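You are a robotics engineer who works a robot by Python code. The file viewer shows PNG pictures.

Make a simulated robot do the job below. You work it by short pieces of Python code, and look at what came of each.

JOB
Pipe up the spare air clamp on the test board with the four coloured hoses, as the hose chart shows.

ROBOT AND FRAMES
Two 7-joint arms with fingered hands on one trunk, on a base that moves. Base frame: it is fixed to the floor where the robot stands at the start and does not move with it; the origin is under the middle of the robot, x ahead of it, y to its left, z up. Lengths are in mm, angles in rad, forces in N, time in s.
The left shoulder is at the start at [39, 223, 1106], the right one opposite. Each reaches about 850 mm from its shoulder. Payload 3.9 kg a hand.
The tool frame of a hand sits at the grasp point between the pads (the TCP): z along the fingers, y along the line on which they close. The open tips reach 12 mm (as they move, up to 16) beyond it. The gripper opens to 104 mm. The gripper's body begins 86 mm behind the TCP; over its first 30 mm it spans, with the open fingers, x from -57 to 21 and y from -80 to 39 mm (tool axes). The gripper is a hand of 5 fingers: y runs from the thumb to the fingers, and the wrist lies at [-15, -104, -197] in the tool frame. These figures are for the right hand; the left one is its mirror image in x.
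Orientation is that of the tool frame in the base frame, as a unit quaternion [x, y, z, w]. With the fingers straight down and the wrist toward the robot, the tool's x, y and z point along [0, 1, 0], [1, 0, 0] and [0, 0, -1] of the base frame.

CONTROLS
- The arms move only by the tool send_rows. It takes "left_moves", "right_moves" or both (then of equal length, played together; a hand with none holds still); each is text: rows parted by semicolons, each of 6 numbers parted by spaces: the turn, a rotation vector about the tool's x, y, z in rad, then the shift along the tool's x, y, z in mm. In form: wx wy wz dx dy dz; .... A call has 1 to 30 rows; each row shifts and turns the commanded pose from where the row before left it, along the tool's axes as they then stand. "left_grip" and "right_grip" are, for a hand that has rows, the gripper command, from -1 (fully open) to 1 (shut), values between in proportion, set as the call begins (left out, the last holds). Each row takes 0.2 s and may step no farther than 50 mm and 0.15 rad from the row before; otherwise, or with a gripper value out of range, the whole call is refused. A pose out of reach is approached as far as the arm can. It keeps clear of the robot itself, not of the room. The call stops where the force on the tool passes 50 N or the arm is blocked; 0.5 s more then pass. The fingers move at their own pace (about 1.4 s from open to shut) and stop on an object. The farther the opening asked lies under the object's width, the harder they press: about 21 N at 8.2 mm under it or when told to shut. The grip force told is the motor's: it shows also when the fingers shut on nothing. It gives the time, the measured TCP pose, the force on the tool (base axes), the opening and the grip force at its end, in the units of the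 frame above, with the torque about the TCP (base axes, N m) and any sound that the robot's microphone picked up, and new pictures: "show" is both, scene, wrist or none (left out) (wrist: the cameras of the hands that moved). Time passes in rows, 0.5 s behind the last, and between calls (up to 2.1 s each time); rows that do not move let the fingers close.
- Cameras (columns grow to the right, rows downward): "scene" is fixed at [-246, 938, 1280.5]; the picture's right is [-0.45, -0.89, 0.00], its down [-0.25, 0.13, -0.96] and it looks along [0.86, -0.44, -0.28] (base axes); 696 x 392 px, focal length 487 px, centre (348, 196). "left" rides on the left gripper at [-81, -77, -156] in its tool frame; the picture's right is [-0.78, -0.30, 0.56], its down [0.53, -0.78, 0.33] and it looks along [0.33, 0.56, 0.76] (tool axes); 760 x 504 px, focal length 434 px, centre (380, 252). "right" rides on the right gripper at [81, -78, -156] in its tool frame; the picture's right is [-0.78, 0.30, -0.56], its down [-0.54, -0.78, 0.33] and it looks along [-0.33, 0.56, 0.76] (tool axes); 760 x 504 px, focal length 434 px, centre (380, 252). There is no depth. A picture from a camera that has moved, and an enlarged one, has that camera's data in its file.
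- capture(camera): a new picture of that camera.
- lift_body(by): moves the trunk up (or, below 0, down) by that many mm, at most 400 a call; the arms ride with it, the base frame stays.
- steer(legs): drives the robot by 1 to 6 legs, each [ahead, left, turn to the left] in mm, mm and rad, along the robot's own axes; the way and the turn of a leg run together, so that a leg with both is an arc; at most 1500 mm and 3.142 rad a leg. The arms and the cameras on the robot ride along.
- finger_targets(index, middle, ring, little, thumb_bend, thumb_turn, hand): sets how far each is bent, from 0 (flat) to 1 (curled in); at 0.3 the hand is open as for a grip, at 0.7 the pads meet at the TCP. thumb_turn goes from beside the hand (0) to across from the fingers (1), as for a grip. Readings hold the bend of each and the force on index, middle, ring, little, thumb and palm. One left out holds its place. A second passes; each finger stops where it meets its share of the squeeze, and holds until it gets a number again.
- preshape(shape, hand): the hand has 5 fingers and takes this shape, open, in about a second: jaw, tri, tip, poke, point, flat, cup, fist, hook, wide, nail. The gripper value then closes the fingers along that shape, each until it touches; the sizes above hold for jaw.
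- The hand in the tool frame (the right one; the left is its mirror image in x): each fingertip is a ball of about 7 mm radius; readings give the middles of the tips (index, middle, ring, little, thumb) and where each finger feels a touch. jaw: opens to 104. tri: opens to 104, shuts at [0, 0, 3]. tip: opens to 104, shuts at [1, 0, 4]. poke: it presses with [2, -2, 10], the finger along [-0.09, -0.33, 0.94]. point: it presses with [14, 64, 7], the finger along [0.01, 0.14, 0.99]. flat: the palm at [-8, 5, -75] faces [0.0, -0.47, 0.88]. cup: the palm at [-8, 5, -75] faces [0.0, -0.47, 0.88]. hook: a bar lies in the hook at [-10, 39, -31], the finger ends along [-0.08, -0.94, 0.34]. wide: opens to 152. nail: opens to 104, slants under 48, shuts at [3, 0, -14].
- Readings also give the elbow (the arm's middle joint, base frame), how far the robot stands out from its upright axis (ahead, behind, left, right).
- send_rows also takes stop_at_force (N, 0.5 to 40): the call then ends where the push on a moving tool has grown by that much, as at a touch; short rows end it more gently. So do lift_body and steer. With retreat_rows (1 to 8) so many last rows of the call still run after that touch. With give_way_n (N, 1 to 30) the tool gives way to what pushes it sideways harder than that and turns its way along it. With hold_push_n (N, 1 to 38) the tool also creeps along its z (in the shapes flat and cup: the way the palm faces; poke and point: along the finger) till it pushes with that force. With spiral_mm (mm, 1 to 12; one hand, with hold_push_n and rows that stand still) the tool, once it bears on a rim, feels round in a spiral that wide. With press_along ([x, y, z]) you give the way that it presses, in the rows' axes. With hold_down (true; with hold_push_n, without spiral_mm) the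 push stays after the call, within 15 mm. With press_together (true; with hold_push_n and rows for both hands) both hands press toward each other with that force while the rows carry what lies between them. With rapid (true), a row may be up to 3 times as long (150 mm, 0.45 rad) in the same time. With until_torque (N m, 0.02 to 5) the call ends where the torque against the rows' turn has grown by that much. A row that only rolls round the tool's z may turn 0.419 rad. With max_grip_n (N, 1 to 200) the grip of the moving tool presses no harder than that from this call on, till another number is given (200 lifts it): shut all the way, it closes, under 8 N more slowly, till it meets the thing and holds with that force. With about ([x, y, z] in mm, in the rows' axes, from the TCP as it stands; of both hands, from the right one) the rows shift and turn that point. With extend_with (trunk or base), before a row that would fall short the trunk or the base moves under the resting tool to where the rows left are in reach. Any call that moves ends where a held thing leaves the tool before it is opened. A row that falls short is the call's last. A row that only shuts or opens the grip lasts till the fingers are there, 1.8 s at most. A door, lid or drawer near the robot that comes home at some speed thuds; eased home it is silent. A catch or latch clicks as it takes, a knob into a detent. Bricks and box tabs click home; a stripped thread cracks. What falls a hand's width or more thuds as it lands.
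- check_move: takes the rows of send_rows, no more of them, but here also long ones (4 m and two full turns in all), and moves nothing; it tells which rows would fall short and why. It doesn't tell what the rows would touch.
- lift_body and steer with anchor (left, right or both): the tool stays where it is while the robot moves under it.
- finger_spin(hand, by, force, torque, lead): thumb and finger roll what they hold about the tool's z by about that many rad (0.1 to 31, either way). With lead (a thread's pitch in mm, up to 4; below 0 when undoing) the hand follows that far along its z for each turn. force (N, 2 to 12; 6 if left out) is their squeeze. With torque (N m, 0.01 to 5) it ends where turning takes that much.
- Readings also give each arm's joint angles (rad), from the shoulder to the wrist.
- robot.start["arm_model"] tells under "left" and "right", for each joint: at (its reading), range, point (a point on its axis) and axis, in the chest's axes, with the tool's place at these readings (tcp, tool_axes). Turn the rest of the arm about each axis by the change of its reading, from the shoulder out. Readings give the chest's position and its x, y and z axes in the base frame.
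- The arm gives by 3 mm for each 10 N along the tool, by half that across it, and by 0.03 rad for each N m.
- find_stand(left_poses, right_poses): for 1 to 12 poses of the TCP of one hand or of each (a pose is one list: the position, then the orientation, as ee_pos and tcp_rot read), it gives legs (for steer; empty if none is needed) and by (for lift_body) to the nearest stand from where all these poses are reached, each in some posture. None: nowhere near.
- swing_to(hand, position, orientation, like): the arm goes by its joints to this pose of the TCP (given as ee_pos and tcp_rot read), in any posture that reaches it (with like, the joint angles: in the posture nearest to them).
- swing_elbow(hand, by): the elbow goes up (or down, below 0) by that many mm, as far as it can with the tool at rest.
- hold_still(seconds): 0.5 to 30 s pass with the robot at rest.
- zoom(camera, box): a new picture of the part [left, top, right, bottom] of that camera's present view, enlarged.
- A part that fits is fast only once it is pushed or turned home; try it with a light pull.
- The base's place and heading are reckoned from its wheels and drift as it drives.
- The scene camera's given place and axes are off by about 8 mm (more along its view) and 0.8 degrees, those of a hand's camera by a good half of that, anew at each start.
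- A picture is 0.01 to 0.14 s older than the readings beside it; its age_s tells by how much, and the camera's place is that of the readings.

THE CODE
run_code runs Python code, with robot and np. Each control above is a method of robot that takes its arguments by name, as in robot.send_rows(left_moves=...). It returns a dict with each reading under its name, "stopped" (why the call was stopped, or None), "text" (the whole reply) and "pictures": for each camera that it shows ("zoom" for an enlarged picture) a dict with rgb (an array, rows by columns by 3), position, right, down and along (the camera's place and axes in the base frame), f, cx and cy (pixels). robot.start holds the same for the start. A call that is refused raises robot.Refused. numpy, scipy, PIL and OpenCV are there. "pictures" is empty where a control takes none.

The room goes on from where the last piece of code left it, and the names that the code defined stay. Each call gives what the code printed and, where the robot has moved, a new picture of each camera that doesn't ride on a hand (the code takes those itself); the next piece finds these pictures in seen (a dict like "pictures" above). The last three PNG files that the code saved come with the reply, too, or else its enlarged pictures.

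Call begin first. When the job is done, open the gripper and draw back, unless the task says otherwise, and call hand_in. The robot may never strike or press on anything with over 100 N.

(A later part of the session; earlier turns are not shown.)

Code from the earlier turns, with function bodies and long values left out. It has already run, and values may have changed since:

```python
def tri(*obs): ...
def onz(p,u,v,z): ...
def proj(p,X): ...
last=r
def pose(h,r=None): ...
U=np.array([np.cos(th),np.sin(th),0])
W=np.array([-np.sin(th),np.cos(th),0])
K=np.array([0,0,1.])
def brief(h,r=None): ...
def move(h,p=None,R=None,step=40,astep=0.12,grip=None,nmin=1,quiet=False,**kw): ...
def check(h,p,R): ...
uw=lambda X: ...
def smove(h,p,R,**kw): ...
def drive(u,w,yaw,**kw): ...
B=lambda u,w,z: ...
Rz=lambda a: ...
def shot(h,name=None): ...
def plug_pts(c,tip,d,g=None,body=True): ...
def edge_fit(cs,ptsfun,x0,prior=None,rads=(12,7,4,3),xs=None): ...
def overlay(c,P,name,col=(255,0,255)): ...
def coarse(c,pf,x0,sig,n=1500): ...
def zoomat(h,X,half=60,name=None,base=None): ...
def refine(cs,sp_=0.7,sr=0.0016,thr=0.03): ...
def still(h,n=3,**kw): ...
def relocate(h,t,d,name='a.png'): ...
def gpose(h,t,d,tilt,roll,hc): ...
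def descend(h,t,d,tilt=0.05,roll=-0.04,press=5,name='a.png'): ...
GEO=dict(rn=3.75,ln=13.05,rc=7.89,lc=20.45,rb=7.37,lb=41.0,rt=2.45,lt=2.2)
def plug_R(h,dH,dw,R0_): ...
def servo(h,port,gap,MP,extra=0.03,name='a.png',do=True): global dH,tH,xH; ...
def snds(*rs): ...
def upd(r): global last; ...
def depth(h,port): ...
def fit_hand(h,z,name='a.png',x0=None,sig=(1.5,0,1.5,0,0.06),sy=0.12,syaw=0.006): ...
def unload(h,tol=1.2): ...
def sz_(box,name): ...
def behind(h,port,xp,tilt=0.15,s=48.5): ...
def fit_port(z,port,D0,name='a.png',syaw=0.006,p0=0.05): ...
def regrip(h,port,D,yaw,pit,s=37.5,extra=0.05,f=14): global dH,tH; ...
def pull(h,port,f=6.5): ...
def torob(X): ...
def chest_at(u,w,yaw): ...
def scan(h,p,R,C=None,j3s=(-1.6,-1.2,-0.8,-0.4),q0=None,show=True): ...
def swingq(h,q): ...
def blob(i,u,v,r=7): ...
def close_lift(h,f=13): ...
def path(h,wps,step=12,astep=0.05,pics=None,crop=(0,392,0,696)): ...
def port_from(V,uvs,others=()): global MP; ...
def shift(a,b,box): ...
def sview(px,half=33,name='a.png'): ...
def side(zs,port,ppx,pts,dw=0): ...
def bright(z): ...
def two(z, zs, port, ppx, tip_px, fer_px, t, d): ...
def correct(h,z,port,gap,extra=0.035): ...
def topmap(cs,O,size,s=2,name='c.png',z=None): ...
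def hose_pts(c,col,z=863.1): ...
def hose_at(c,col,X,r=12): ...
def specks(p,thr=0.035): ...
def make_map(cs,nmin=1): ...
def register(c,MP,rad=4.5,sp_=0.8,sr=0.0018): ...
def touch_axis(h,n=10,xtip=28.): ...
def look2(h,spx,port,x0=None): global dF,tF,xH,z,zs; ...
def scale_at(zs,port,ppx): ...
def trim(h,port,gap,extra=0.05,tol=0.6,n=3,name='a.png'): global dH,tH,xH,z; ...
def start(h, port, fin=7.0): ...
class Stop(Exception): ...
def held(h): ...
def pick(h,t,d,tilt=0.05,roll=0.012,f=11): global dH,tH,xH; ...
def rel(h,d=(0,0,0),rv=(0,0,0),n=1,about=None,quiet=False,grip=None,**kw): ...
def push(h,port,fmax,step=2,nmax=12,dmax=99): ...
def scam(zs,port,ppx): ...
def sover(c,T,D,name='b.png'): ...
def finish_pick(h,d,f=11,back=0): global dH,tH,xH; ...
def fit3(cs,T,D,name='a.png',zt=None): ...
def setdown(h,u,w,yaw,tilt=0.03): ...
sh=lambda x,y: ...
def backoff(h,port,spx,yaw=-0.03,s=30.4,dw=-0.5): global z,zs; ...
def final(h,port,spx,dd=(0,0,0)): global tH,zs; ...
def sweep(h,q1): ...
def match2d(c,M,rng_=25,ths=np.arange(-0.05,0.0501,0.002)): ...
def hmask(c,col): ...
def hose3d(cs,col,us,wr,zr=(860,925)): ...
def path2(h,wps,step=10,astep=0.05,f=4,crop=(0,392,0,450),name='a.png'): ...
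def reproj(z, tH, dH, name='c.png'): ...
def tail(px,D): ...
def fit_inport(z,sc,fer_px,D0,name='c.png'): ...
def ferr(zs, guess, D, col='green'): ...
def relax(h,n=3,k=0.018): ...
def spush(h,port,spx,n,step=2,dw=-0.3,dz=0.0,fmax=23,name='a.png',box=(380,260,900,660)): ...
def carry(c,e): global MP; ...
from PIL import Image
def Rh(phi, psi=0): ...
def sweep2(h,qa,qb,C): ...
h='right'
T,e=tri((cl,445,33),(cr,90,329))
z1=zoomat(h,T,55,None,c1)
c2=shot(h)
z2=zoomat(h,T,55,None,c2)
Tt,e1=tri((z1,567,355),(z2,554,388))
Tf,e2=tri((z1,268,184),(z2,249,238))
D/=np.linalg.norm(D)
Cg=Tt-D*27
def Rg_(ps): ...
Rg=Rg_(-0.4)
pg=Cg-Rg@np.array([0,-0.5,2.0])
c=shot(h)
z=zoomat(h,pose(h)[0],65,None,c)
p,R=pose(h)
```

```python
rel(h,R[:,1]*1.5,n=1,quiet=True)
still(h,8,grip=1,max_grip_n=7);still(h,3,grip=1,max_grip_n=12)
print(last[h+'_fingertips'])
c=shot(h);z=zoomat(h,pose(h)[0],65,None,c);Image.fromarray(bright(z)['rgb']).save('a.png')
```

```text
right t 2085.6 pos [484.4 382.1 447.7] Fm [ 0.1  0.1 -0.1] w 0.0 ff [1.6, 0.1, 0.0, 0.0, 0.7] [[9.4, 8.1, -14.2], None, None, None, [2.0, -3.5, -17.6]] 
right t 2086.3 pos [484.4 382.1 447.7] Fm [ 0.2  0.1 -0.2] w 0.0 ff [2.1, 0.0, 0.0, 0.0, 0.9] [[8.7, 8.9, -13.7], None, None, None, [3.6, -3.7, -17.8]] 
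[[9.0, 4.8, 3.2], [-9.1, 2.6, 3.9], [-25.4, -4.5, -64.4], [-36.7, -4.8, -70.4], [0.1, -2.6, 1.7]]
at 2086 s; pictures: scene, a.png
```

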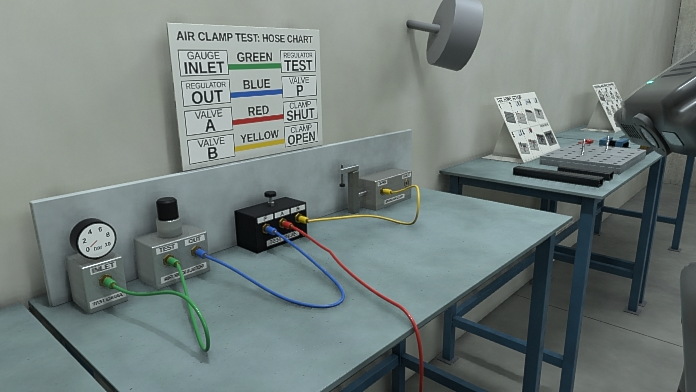

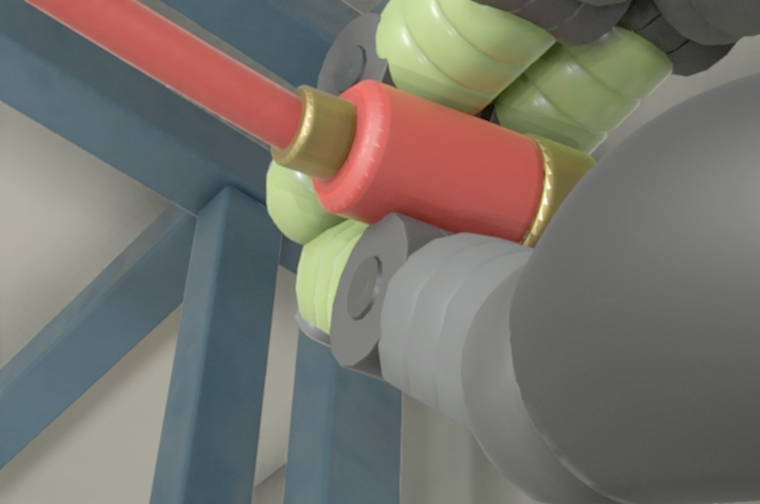

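```python
still(h,5,grip=0.25);upd(robot.hold_still(seconds=6))
ca=shot(h);za=zoomat(h,pose(h)[0],65,None,ca)
p,R=pose(h)
move(h,p-R[:,2]*40,R,step=8,quiet=True)
move(h,p-R[:,2]*55+R[:,1]*50+K*25,Rz(0.3)@R,step=12,quiet=True);upd(robot.hold_still(seconds=1.5))
cb=shot(h);zb=zoomat(h,Cg,65,None,cb)
Image.fromarray(np.hstack([bright(za)['rgb'],bright(zb)['rgb']])).save('a.png'); print(uw(zb['position']-za['position']))
```

```text
right t 2088.7 pos [484.4 382.1 447.7] Fm [-0.1  0.1 -0. ] w 40.4 ff [0.0, 0.0, 0.1, 0.0, 0.0] None 
[  65.351 -104.588   23.83 ]
at 2099 s; pictures: scene, a.png
```

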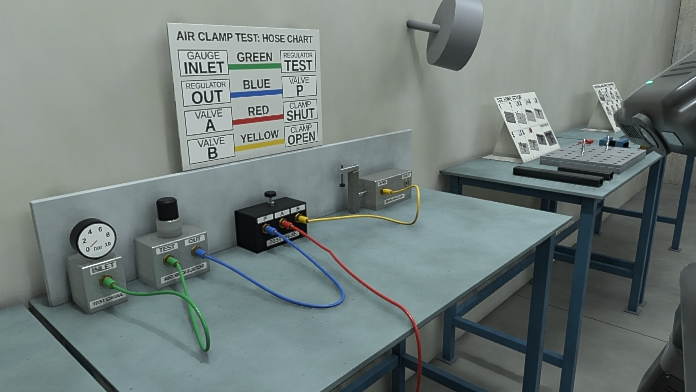

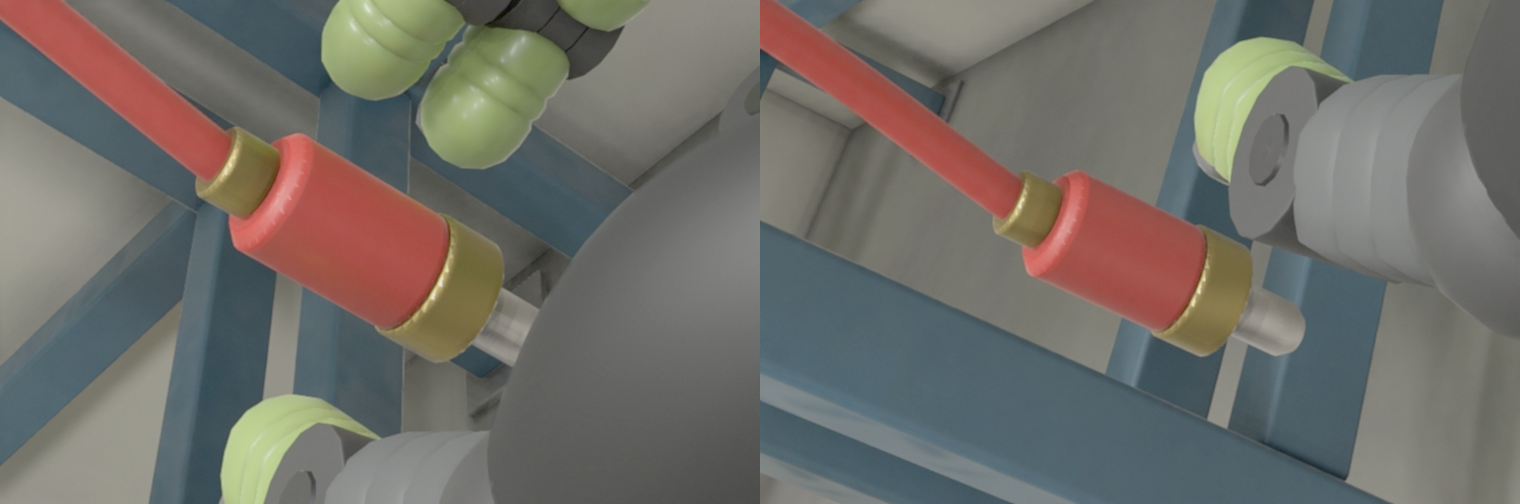

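```python
def dv(x): 
    v=-K+U*x[3]+W*x[4];return v/np.linalg.norm(v)
pf=lambda c,x: plug_pts(c,B(*x[:3]),dv(x))
res=[]
for nm,cs_ in (('a',[za]),('b',[zb]),('1',[z1]),('2',[z2]),('ab',[za,zb]),('12',[z1,z2])):
    x0=[*uw(Tt),0,0]
    x,s=coarse(bright(cs_[0]),pf,x0,[1.5,1.5,1,0,0],n=500)
    x,m=edge_fit([bright(c) for c in cs_],pf,x,rads=(10,6,4,3),xs=[1,1,1,.03,.03],prior=lambda x:[x[3]/0.01,x[4]/0.01])
    cg=B(*x[:3])-dv(x)*27;print(nm,x.round(2),round(m,2),'in tool a',(za['tR'].T@(cg-za['tp'])).round(1));res.append(x)
Image.fromarray(np.hstack([np.array(overlay(bright(za),pf(za,res[0])[0],None)),np.array(overlay(bright(zb),pf(zb,res[1])[0],None))])).save('a.png')
```

```text
a [479.23 377.62 426.03   0.    -0.02] 0.21 in tool a [ 4.4 -3.4 -5.3]
b [480.91 376.42 425.88  -0.    -0.03] 0.21 in tool a [ 4.3 -1.3 -5.4]
1 [477.74 376.49 424.75  -0.01  -0.01] 0.23 in tool a [ 3.1 -3.8 -6.9]
2 [481.5  377.46 427.02  -0.01  -0.02] 0.25 in tool a [ 5.5 -1.  -4.4]
ab [481.96 379.84 423.95  -0.01  -0.03] 0.6 in tool a [ 2.4 -1.5 -1.8]
12 [482.89 382.07 421.46  -0.01  -0.01] 0.45 in tool a [-0.1 -1.3  0.2]
at 2099 s; pictures: a.png
```

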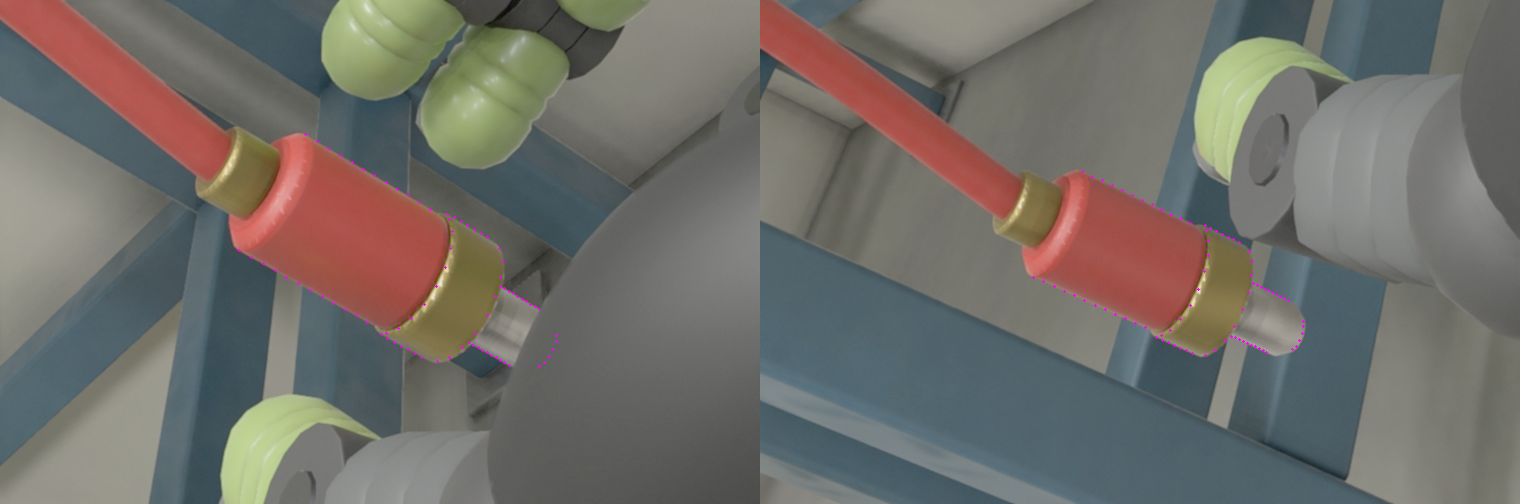

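```python
pa,Ra=za['tp'],za['tR'];pg=pa+Ra@np.array([3.5,-2,-7.])
move(h,pg-Ra[:,2]*45,Ra,step=12,quiet=True);move(h,pg-Ra[:,2]*12,Ra,step=10,quiet=True);move(h,pg,Ra,step=4,quiet=True);upd(robot.hold_still(seconds=1.0))
c=shot(h);z=zoomat(h,pose(h)[0],65,None,c)
x,s=coarse(bright(z),pf,res[0],[1.5,1.5,1,0,0],n=500)
x,m=edge_fit([bright(z)],pf,x,rads=(10,6,4,3),xs=[1,1,1,.03,.03],prior=lambda x:[x[3]/0.01,x[4]/0.01])
cg=B(*x[:3])-dv(x)*27;print(x.round(2),m,(z['tR'].T@(cg-z['tp'])).round(1));overlay(bright(z),pf(z,x)[0],'a.png')
```

```text
[479.53 377.58 426.24   0.    -0.02] 0.23126536731828723 [ 1.  -1.8  1. ]
at 2105 s; pictures: scene, a.png
```

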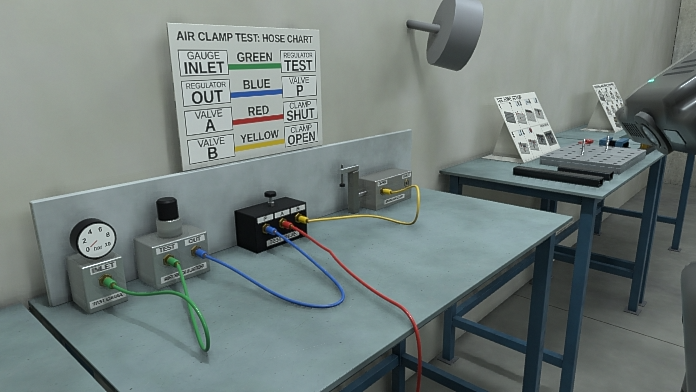

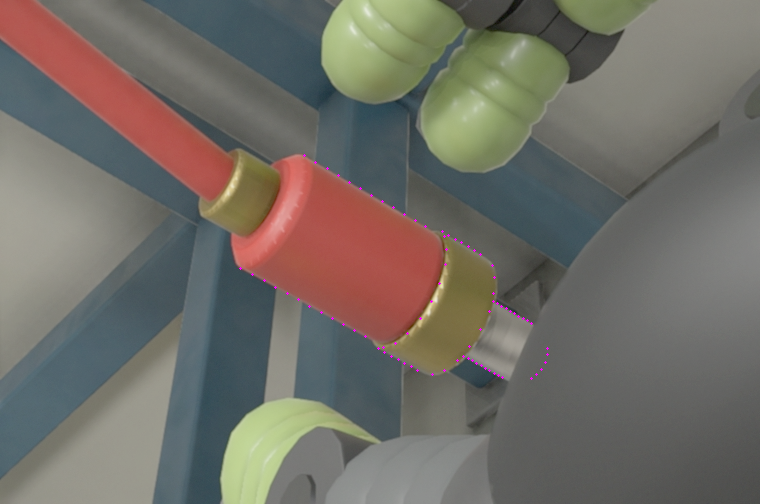

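```python
p,R=pose(h);rel(h,R@np.array([0.5,-0.7,-0.8]),n=1,quiet=True)
still(h,8,grip=1,max_grip_n=7);still(h,3,grip=1,max_grip_n=12)
print(last[h+'_fingertips'])
c=shot(h);z=zoomat(h,pose(h)[0],65,None,c);Image.fromarray(bright(z)['rgb']).save('a.png')
```

```text
right t 2109.0 pos [480.1 376.  452.6] Fm [-0.2 -0.   0.1] w 0.0 ff [0.0, 0.1, 0.1, 0.1, 0.1] None 
right t 2110.3 pos [480.1 376.  452.6] Fm [-0.2 -0.3  0.1] w 0.0 ff [0.1, 0.0, 0.0, 0.0, 0.0] None 
[[8.0, 2.5, 4.2], [-9.0, 1.6, 3.1], [-24.9, -4.8, -65.1], [-36.9, -5.6, -71.0], [0.3, -4.3, 1.7]]
at 2110 s; pictures: scene, a.png
```

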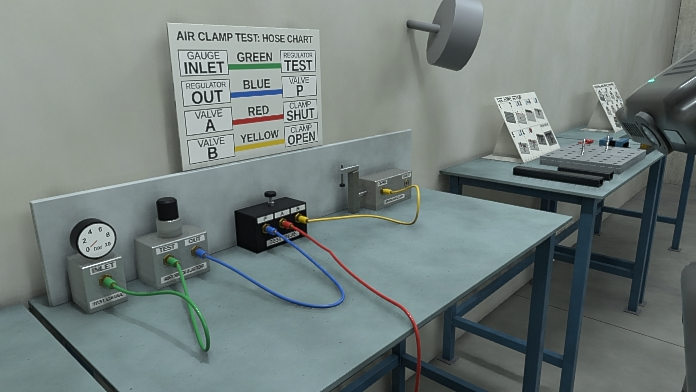

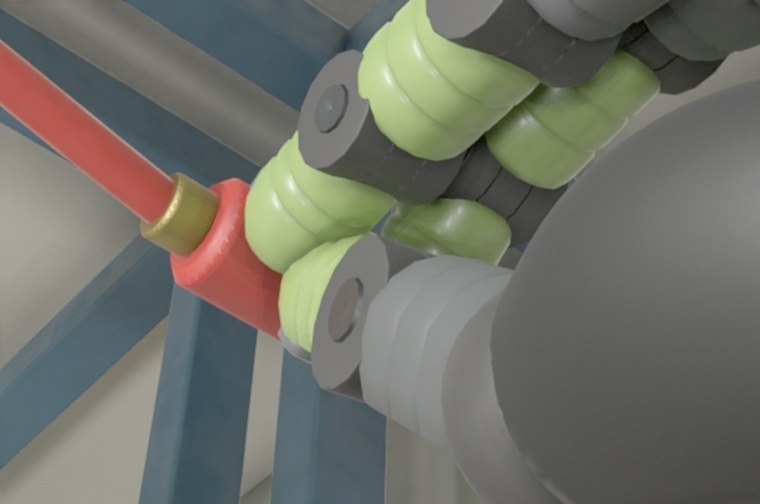

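```python
still(h,5,grip=0.45);upd(robot.hold_still(seconds=4))
p,R=pose(h);rel(h,R@np.array([-2,1.0,3.8]),n=2,quiet=True);upd(robot.hold_still(seconds=1.5))
c=shot(h);z=zoomat(h,pose(h)[0],65,None,c)
x,s=coarse(bright(z),pf,res[0],[1.5,1.5,1,0,0],n=500)
x,m=edge_fit([bright(z)],pf,x,rads=(10,6,4,3),xs=[1,1,1,.03,.03],prior=lambda x:[x[3]/0.01,x[4]/0.01])
cg=B(*x[:3])-dv(x)*27;ct=z['tR'].T@(cg-z['tp']);cam=z['tR'].T@(z['position']-z['tp'])
print(x.round(2),m,ct.round(1),'scaled',(cam+(ct-cam)*1.023).round(1));overlay(bright(z),pf(z,x)[0],'a.png');print(last[h+'_fingertips'],GEO)
```

```text
right t 2112.2 pos [480.1 376.  452.6] Fm [0. 0. 0.] w 28.4 ff [0.1, 0.1, 0.1, 0.0, 0.0] None 
[483.99 389.43 421.34   0.01  -0.  ] 0.08756134684170061 [-2.4 -1.9 10.2] scaled [-4.4 -0.  14.1]
[[9.2, 21.2, 4.6], [-9.2, 21.9, 4.1], [-25.8, -6.8, -55.0], [-35.9, -8.1, -62.2], [0.6, -21.5, 3.4]] {'rn': 3.75, 'ln': 13.05, 'rc': 7.89, 'lc': 20.45, 'rb': 7.37, 'lb': 41.0, 'rt': 2.45, 'lt': 2.2}
at 2118 s; pictures: scene, a.png
```

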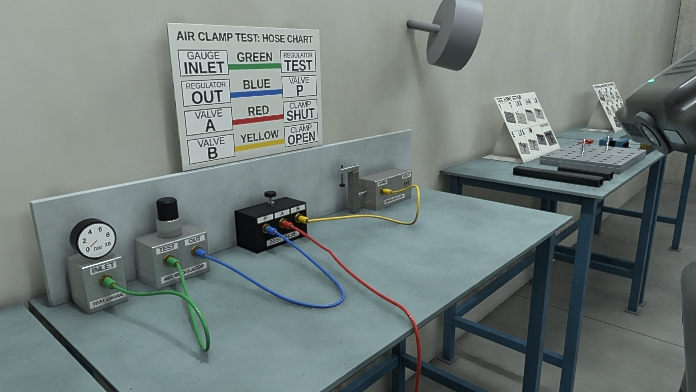

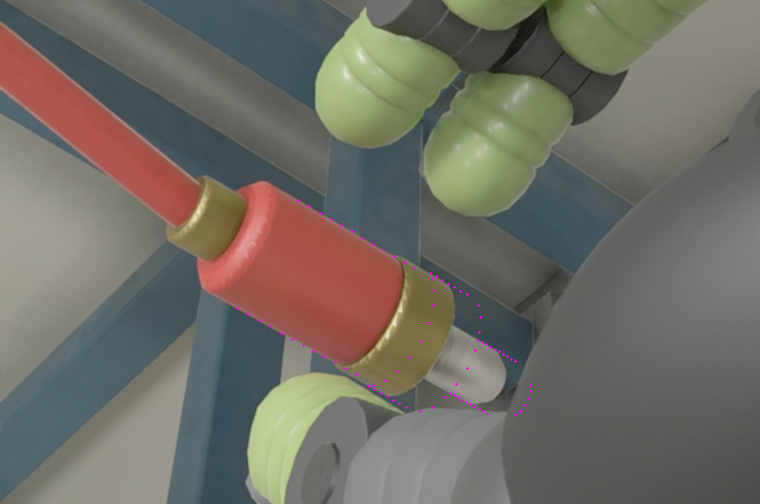

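```python
def fitv(z,fer_px,name='a.png'):
    F=onz(z,*fer_px,426.2+47.5);x0=[*uw(F)[:2],426.2,0,-0.01]
    x,s=coarse(bright(z),pf,x0,[1.,1.,.7,0.01,0.01],n=800)
    x,m=edge_fit([bright(z)],pf,x,rads=(10,6,4,3),xs=[1,1,1,.03,.03],prior=lambda x:[x[3]/0.015,x[4]/0.015,(x[2]-426.2)/0.5])
    cg=B(*x[:3])-dv(x)*27;ct=z['tR'].T@(cg-z['tp']);print(x.round(2),round(s,2),round(m,2),ct.round(1));overlay(bright(z),pf(z,x)[0],name);return ct
ct=fitv(z,(190,208))
```

```text
[483.12 388.73 426.17  -0.01  -0.01] 0.93 0.2 [ 2.4 -2.3  9.6]
at 2118 s; pictures: a.png
```

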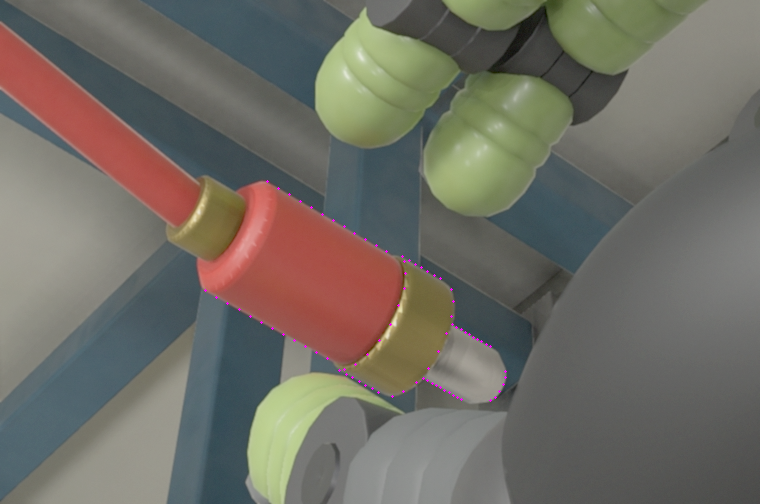

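```python
tg=np.array([1.9,-2.2,-1.2])
p,R=pose(h);rel(h,R@(ct-tg),n=4,quiet=True);upd(robot.hold_still(seconds=1.2))
c=shot(h);z=zoomat(h,pose(h)[0],65,None,c)
ct=fitv(z,proj(z,B(483.3,389,426.2+47.5)),'b.png')
if np.linalg.norm(ct-tg)>0.9 and np.linalg.norm(ct-tg)<3: rel(h,R@(ct-tg),n=1,quiet=True)
still(h,8,grip=1,max_grip_n=5);still(h,3,grip=1,max_grip_n=11)
print(last[h+'_fingertips'])
c=shot(h);z=zoomat(h,pose(h)[0],65,None,c);Image.fromarray(bright(z)['rgb']).save('a.png')
```

```text
[485.44 388.9  426.07  -0.01  -0.02] 0.84 0.24 [ 2.5 -2.4 -0.1]
right t 2124.2 pos [486.8 391.1 452.1] Fm [-0.   0.1  0. ] w 9.2 ff [3.0, 2.5, 0.0, 0.0, 5.4] [[8.4, 5.0, 3.0], [-8.7, 7.1, 3.1], None, None, [0.0, -9.2, 1.9]] 
right t 2124.9 pos [486.8 391.1 452.1] Fm [ 0.   0.1 -0.1] w 8.2 ff [6.0, 4.9, 0.0, 0.1, 11.1] [[8.6, 5.7, 2.6], [-8.7, 6.9, 3.3], None, None, [0.2, -8.8, 1.8]] 
[[8.6, 9.5, 5.2], [-9.2, 11.1, 4.1], [-25.1, -4.8, -64.3], [-36.5, -5.4, -70.3], [0.7, -13.9, 3.1]]
at 2125 s; pictures: scene, b.png, a.png
```

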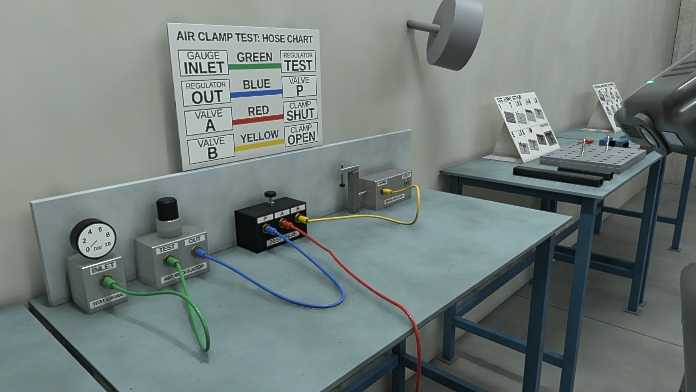

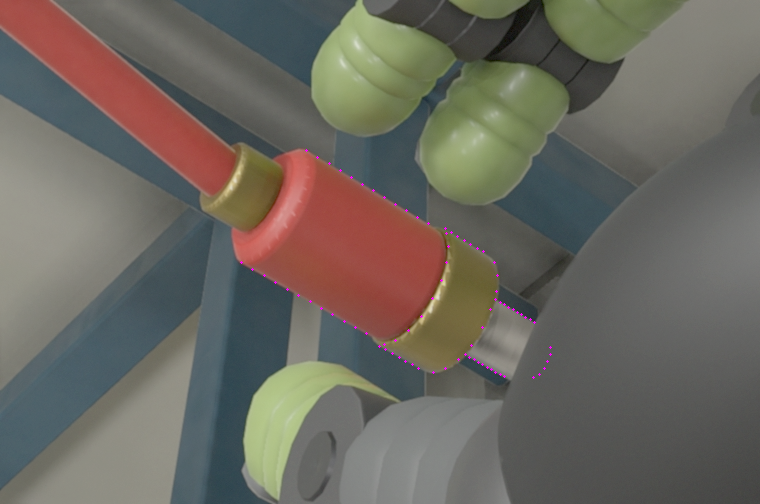

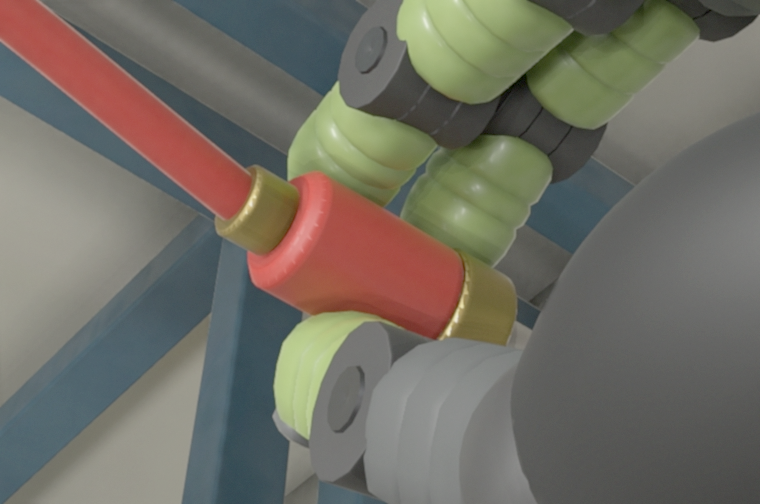

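```python
def go(u,w,z_,ph,ps,step=22,**kw):
    r=smove(h,B(u,w,z_),Rh(ph,ps),step=step,astep=0.07,quiet=True,**kw)
    if r is None or r['stopped']: raise Stop('halt')
    held(h);print((u,w,z_),'t',last['time'],uw(np.array(last[h+'_force'])).round(1),last[h+'_touch'],np.round(last[h+'_joint angles'],2))
ims=[]
def snap(): ims.append(robot.capture(camera='scene')['pictures']['scene']['rgb'])
go(450,300,490,0.15,-0.3)
upd(robot.lift_body(by=140));held(h);print(uw(pose(h)[0]),last['chest position'],last['stopped']);snap()
go(420,170,740,0.7,-0.2);snap()
Image.fromarray(np.hstack(ims)).save('a.png')
```

```text
(450, 300, 490) t 2126.5 [0.1 0.1 0.1] [[8.6, 4.8, 2.9], [-8.3, 6.1, 2.0], None, None, [-0.3, -9.3, 1.2]] [-0.03  0.22  0.12  1.23  2.37 -0.74 -0.83]
[449.883 299.772 630.5  ] [-185.8, 399.8, 1155.4] None
(420, 170, 740) t 2131.7 [ 0.4 -0.  -0.2] [[9.8, 4.9, 3.2], [-9.1, 5.8, 2.2], None, None, [0.2, -9.3, 1.7]] [-0.36  0.54  0.33  1.77  1.4  -0.72  0.13]
at 2132 s; pictures: scene, a.png
```

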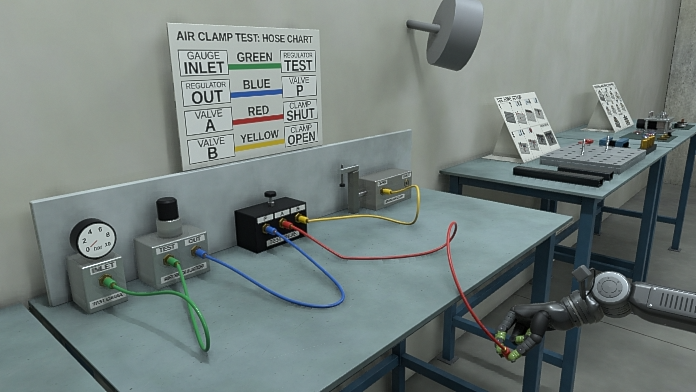

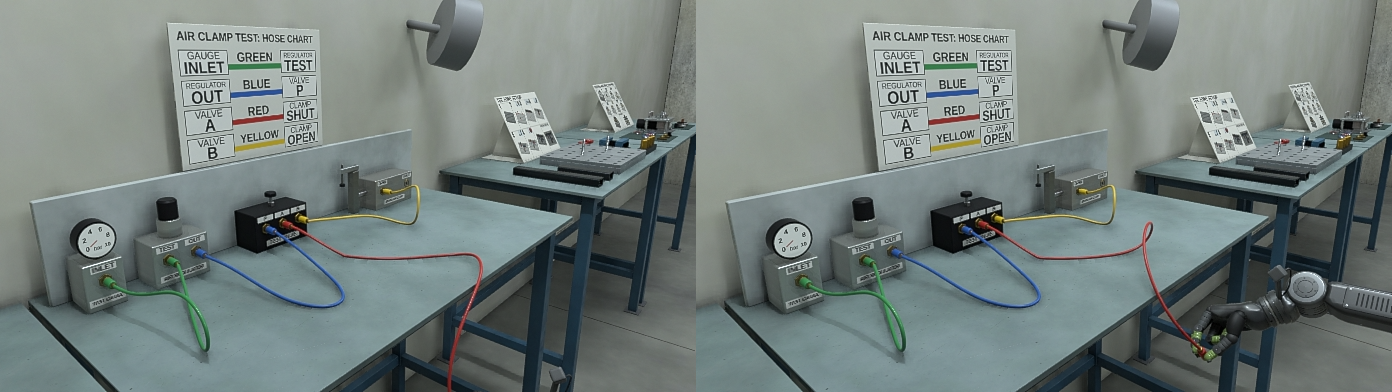

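```python
ims=[]
go(415,50,860,1.1,-0.2);snap()
go(430,-50,960,1.4,-0.2);snap()
Image.fromarray(np.hstack(ims)).save('a.png')
print(check(h,B(560,-150,1000),Rh(1.57,0))[:250])
```

```text
(415, 50, 860) t 2133.8 [-0.2 -0.  -0.2] [[8.4, 4.6, 3.2], [-9.6, 5.8, 2.1], None, None, [0.4, -8.6, 2.0]] [-0.55  0.86  0.72  2.    1.22 -1.02  0.45]
(430, -50, 960) t 2136.4 [-0.6 -0.1 -0.5] [[9.1, 5.2, 3.1], [-9.3, 7.4, 1.8], None, None, [-0.1, -9.4, 1.5]] [-0.6   1.11  1.01  1.87  1.25 -1.3   0.34]
every row is in reach
right fingertips at the last pose, as now bent (base frame): [[584.0, 62.0, 996.0], [591.0, 46.0, 996.0], [582.0, 25.0, 1066.0], [585.0, 14.0, 1070.0], [564.0, 46.0, 997.0]]
at 2136 s; pictures: scene, a.png
```

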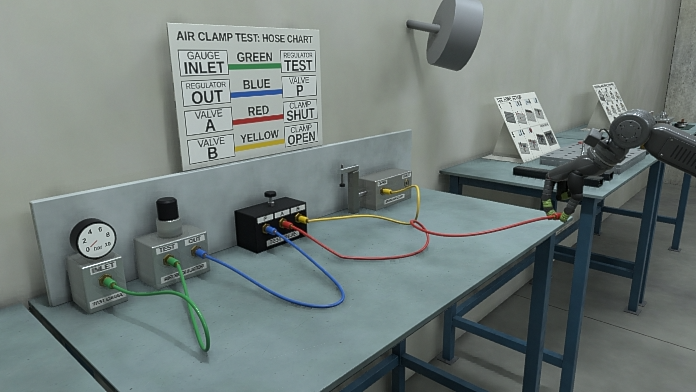

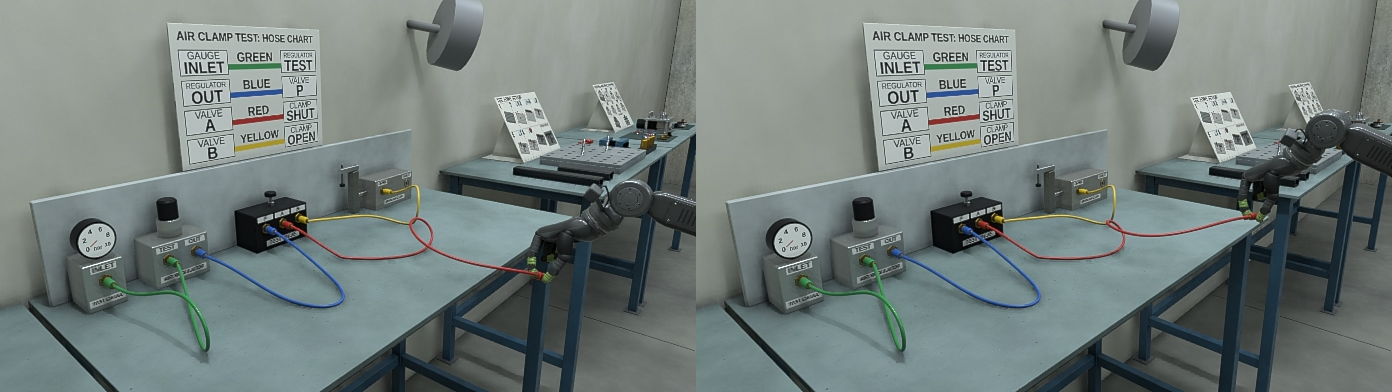

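```python
ims=[]
go(540,-130,970,1.57,0);snap()
drive(0,280,0.2);held(h);print(uw(pose(h)[0]),last[h+'_touch'],last[h+'_force']);snap()
Image.fromarray(np.hstack(ims)).save('a.png')
z=sz_([270,160,550,318],'b.png')
```

```text
(540, -130, 970) t 2138.2 [ 0.3  0.8 -0.7] [[8.4, 5.4, 3.1], [-9.2, 6.7, 2.7], None, None, [-0.3, -8.6, 1.7]] [-0.57  1.61  0.62  1.23  1.7  -0.94 -0.16]
base [  1. 282.   0.] 0.196 None [489.0, 385.0, 507.0, 737.0]
[ 562.191 -290.783  971.1  ] [[9.7, 5.1, 3.0], [-8.8, 6.2, 1.8], None, None, [-0.3, -8.9, 2.0]] [0.9, 0.2, -0.5]
at 2141 s; pictures: scene, a.png, b.png
```

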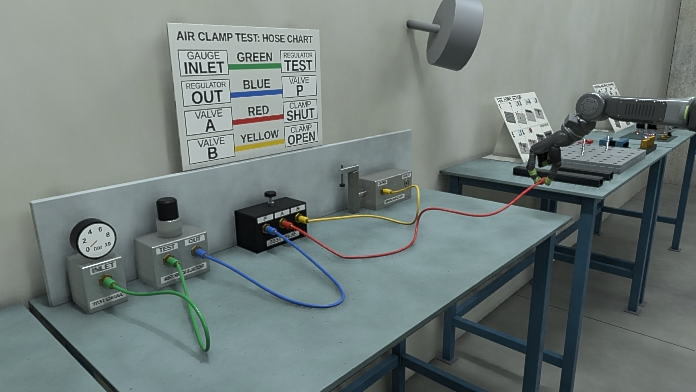

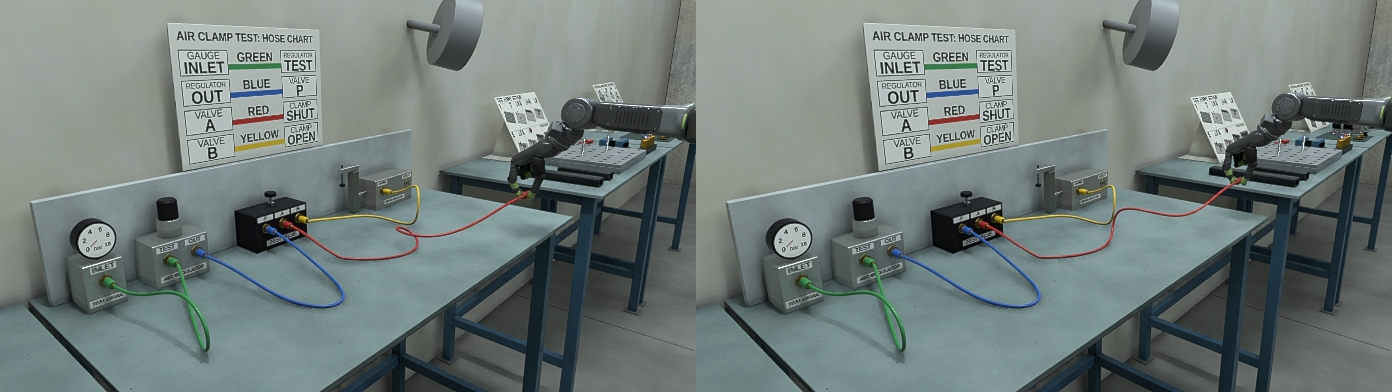

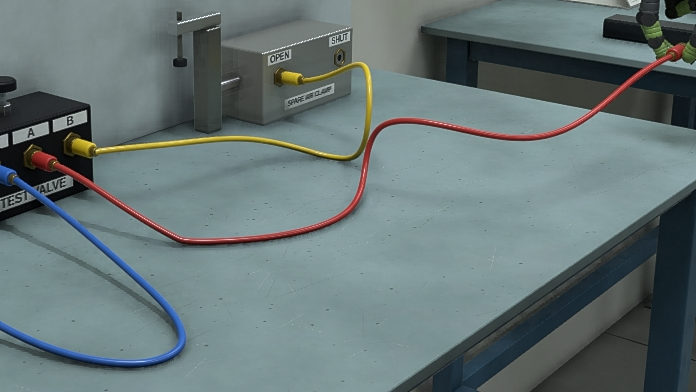

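```python
ims=[]
go(590,-290,1050,1.57,0.1)
drive(70,260,0.2);held(h);print(uw(pose(h)[0]))
drive(130,-10,0.2,anchor='right');held(h);print(uw(pose(h)[0]),last[h+'_touch'],np.round(last[h+'_joint angles'],2));snap()
go(660,-320,1150,1.57,0.1,stop_at_force=None) if False else go(660,-320,1150,1.57,0.1);snap()
Image.fromarray(np.hstack(ims)).save('a.png')
```

```text
(590, -290, 1050) t 2142.1 [0.  0.4 0.3] [[9.5, 7.1, 3.6], [-9.3, 6.3, 1.9], None, None, [0.1, -9.0, 2.3]] [-0.61  1.82  0.66  0.98  1.97 -1.05 -0.37]
base [ 67. 253.   0.] 0.199 None [517.0, 385.0, 507.0, 740.0]
[ 659.993 -311.56  1049.3  ]
base [131.  -4.   0.] 0.204 None [507.0, 385.0, 507.0, 611.0]
[ 657.859 -309.823 1050.   ] [[8.6, 6.2, 2.7], [-8.8, 7.1, 1.8], None, None, [0.3, -9.2, 1.4]] [-0.39  1.82  0.6   1.95  1.44 -1.1   0.69]
(660, -320, 1150) t 2151.8 [-0.9 -0.  -1. ] [[9.7, 6.6, 2.6], [-7.9, 5.9, 1.8], None, None, [0.7, -8.8, 2.0]] [-0.27  1.93  0.68  1.78  1.66 -1.25  0.55]
at 2152 s; pictures: scene, a.png
```

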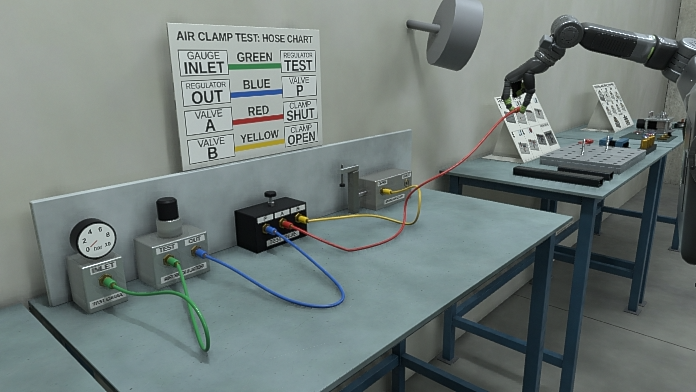

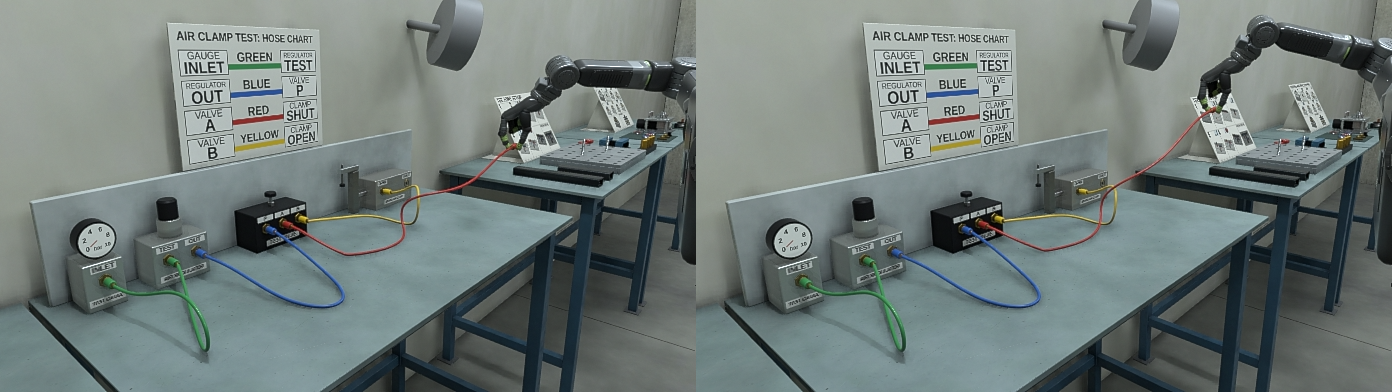

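```python
ims=[]
go(590,-340,1040,1.57,0.0);snap()
r=smove(h,B(545,-385,1000),Rh(1.57,-0.1),step=8,astep=0.05,quiet=True,stop_at_force=2.5);held(h);brief(h);snap()
Image.fromarray(np.hstack(ims)).save('a.png')
```

```text
(590, -340, 1040) t 2153.5 [-0.6  0.4 -0.8] [[8.2, 6.1, 3.7], [-9.0, 7.5, 2.1], None, None, [0.2, -9.0, 2.8]] [-0.14  1.44  0.59  2.17  1.25 -1.47  0.71]
right t 2156.9 pos [644.7, -175.4, 1000.6] F [0.6, 0.1, -0.4] w 8.9 g 11.0 ff [5.4, 5.4, 0.1, 0.0, 10.7, 0.0] q [-0.284, 1.108, 0.833, 2.278, 1.094, -1.663, 0.565] stop: None
at 2157 s; pictures: scene, a.png
```

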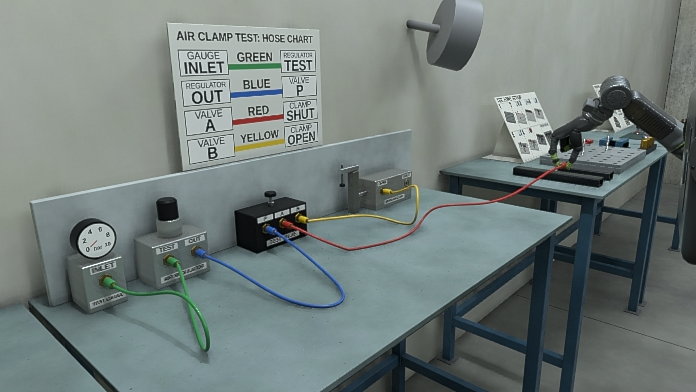

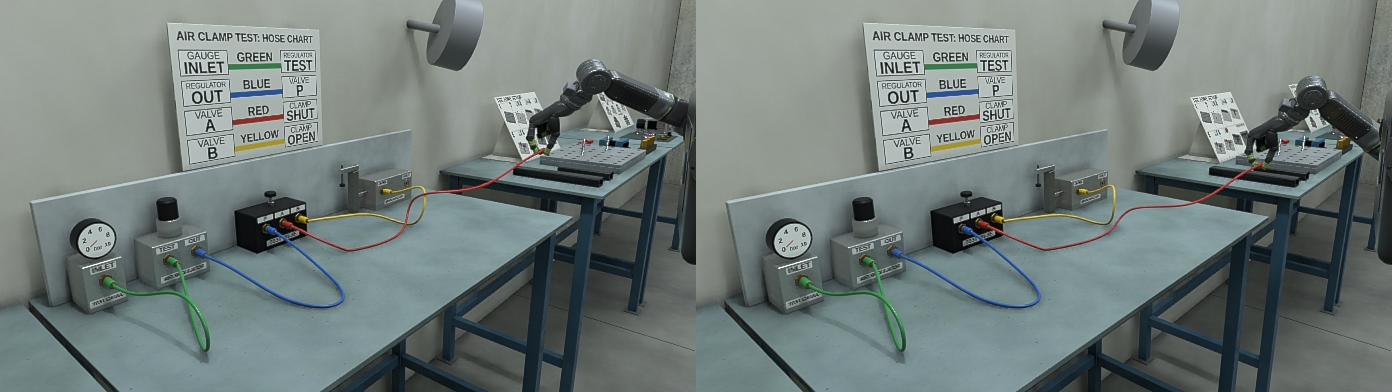

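```python
ims=[]
go(630,-350,920,1.57,0.0)
go(740,-340,895,1.57,0.2,step=15);snap()
go(830,-320,890,1.57,0.4,step=15);snap()
go(835,-250,890,1.57,0.6,step=12);snap()
Image.fromarray(np.vstack([np.hstack([i[130:300,230:630] for i in ims])])).resize((1800,255)).save('a.png')
z=sz_([270,160,550,318],'b.png')
```

```text
(630, -350, 920) t 2159.5 [-0.  -0.6 -0.2] [[9.5, 6.0, 2.9], [-9.6, 6.9, 2.6], None, None, [0.0, -10.1, 2.0]] [-0.08  1.37  0.16  2.05  1.   -1.17  0.7 ]
(740, -340, 895) t 2162.2 [-0.  -0.3  0.2] [[8.9, 5.6, 2.7], [-8.7, 6.7, 3.4], None, None, [-0.3, -10.0, 1.4]] [ 0.63  1.04 -0.35  1.58  1.   -1.21  0.2 ]
(830, -320, 890) t 2164.5 [ 0.5 -0.1 -0.3] [[8.7, 5.7, 2.5], [-9.6, 7.1, 3.6], None, None, [0.0, -8.6, 1.6]] [ 1.    0.77 -0.48  1.03  1.03 -1.2  -0.29]
(835, -250, 890) t 2166.1 [-0.3  0.   0.4] [[9.5, 5.2, 3.1], [-9.8, 7.1, 2.6], None, None, [-0.2, -8.3, 1.9]] [ 1.04  0.67 -0.51  1.02  1.07 -1.24 -0.42]
at 2167 s; pictures: scene, a.png, b.png
```

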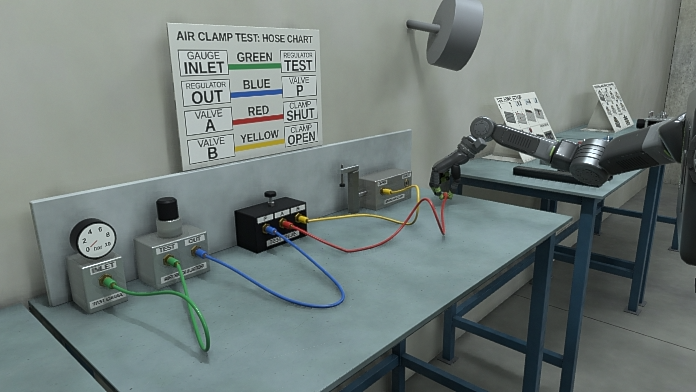

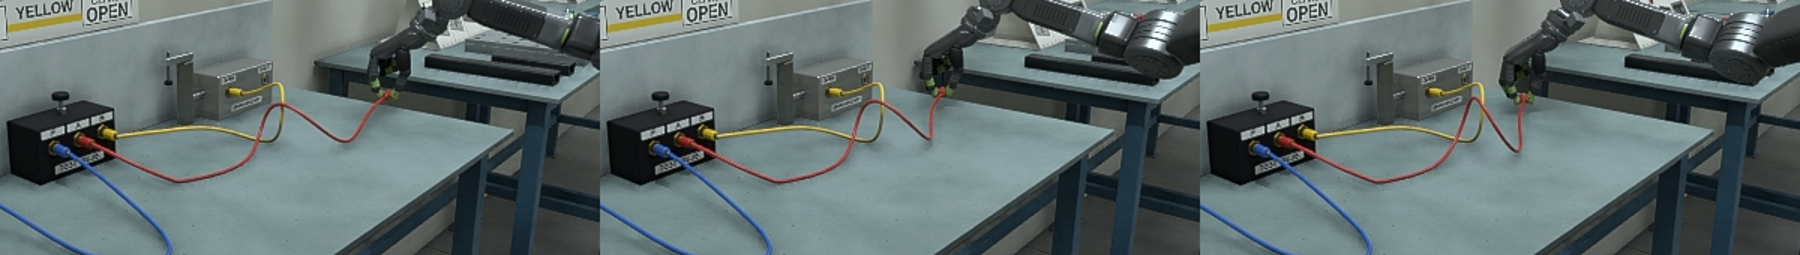

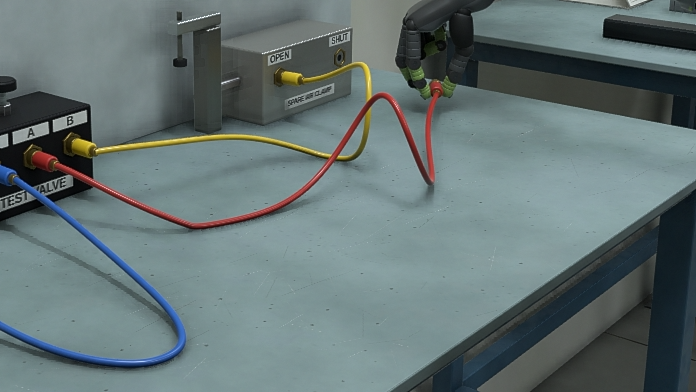

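```python
go(780,-275,882,1.57,0.5,step=12)
rel(h,-K*12,n=8,stop_at_force=2.5);still(h,4,grip=0.62);print(last[h+'_touch'],last[h+'_fingertips'])
c=shot(h);Image.fromarray(c['rgb']).save('a.png')
```

```text
(780, -275, 882) t 2168.8 [ 0.3 -0.  -0.9] [[9.1, 6.0, 3.9], [-8.2, 7.4, 3.8], None, None, [0.3, -7.6, 1.9]] [ 0.82  0.84 -0.44  1.37  1.06 -1.23 -0.19]
  NEW stopped in row 8 (right hand) the force on the tool changed by as much as was asked; the commanded pose now lies on the row's line, as far along as the tool got
right t 2171.1 pos [ 778.7 -276.2  873.7] F [-0.4 -0.4 -0.8] w 7.0 ff [6.0, 5.5, 0.1, 0.0, 11.1] stopped in row 8 (right hand): the force on the tool changed by as much as was asked; the commanded pose now lies on the row's line, as far along as the tool got
right t 2173.1 pos [ 779.  -275.8  871.8] Fm [-0.2  0.   0.3] w 21.0 ff [0.0, 0.1, 0.1, 0.0, 0.0] None 
Traceback (most recent call last):
  File "code317", line 2, in <module>
    rel(h,-K*12,n=8,stop_at_force=2.5);still(h,4,grip=0.62);print(last[h+'_touch'],last[h+'_fingertips'])
                                                                  ~~~~^^^^^^^^^^^^
KeyError: 'right_touch'
at 2173 s; pictures: scene
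```

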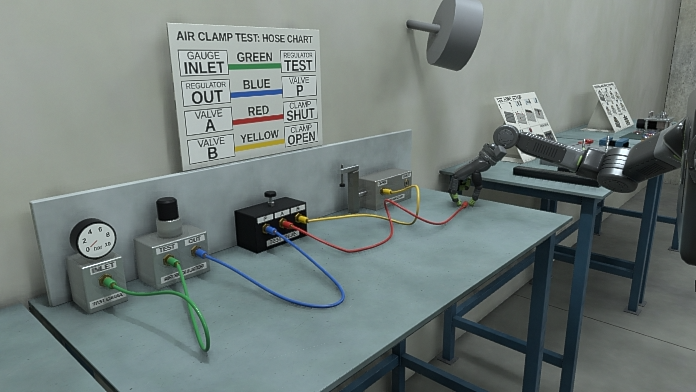

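```python
c0=shot(h)
still(h,3,grip=0.4);rel(h,K*20,n=4,quiet=True);rel(h,K*90,n=5,quiet=True);upd(robot.hold_still(seconds=0.8));c=shot(h)
Image.fromarray(np.hstack([c0['rgb'],c['rgb']])).save('a.png');z=sz_([300,160,520,284],'b.png')
```

```text
right t 2174.1 pos [ 778.9 -275.9  871.9] Fm [-0.5  0.  -0. ] w 31.6 ff [0.0, 0.0, 0.0, 0.0, 0.0] None
at 2178 s; pictures: scene, a.png, b.png
```

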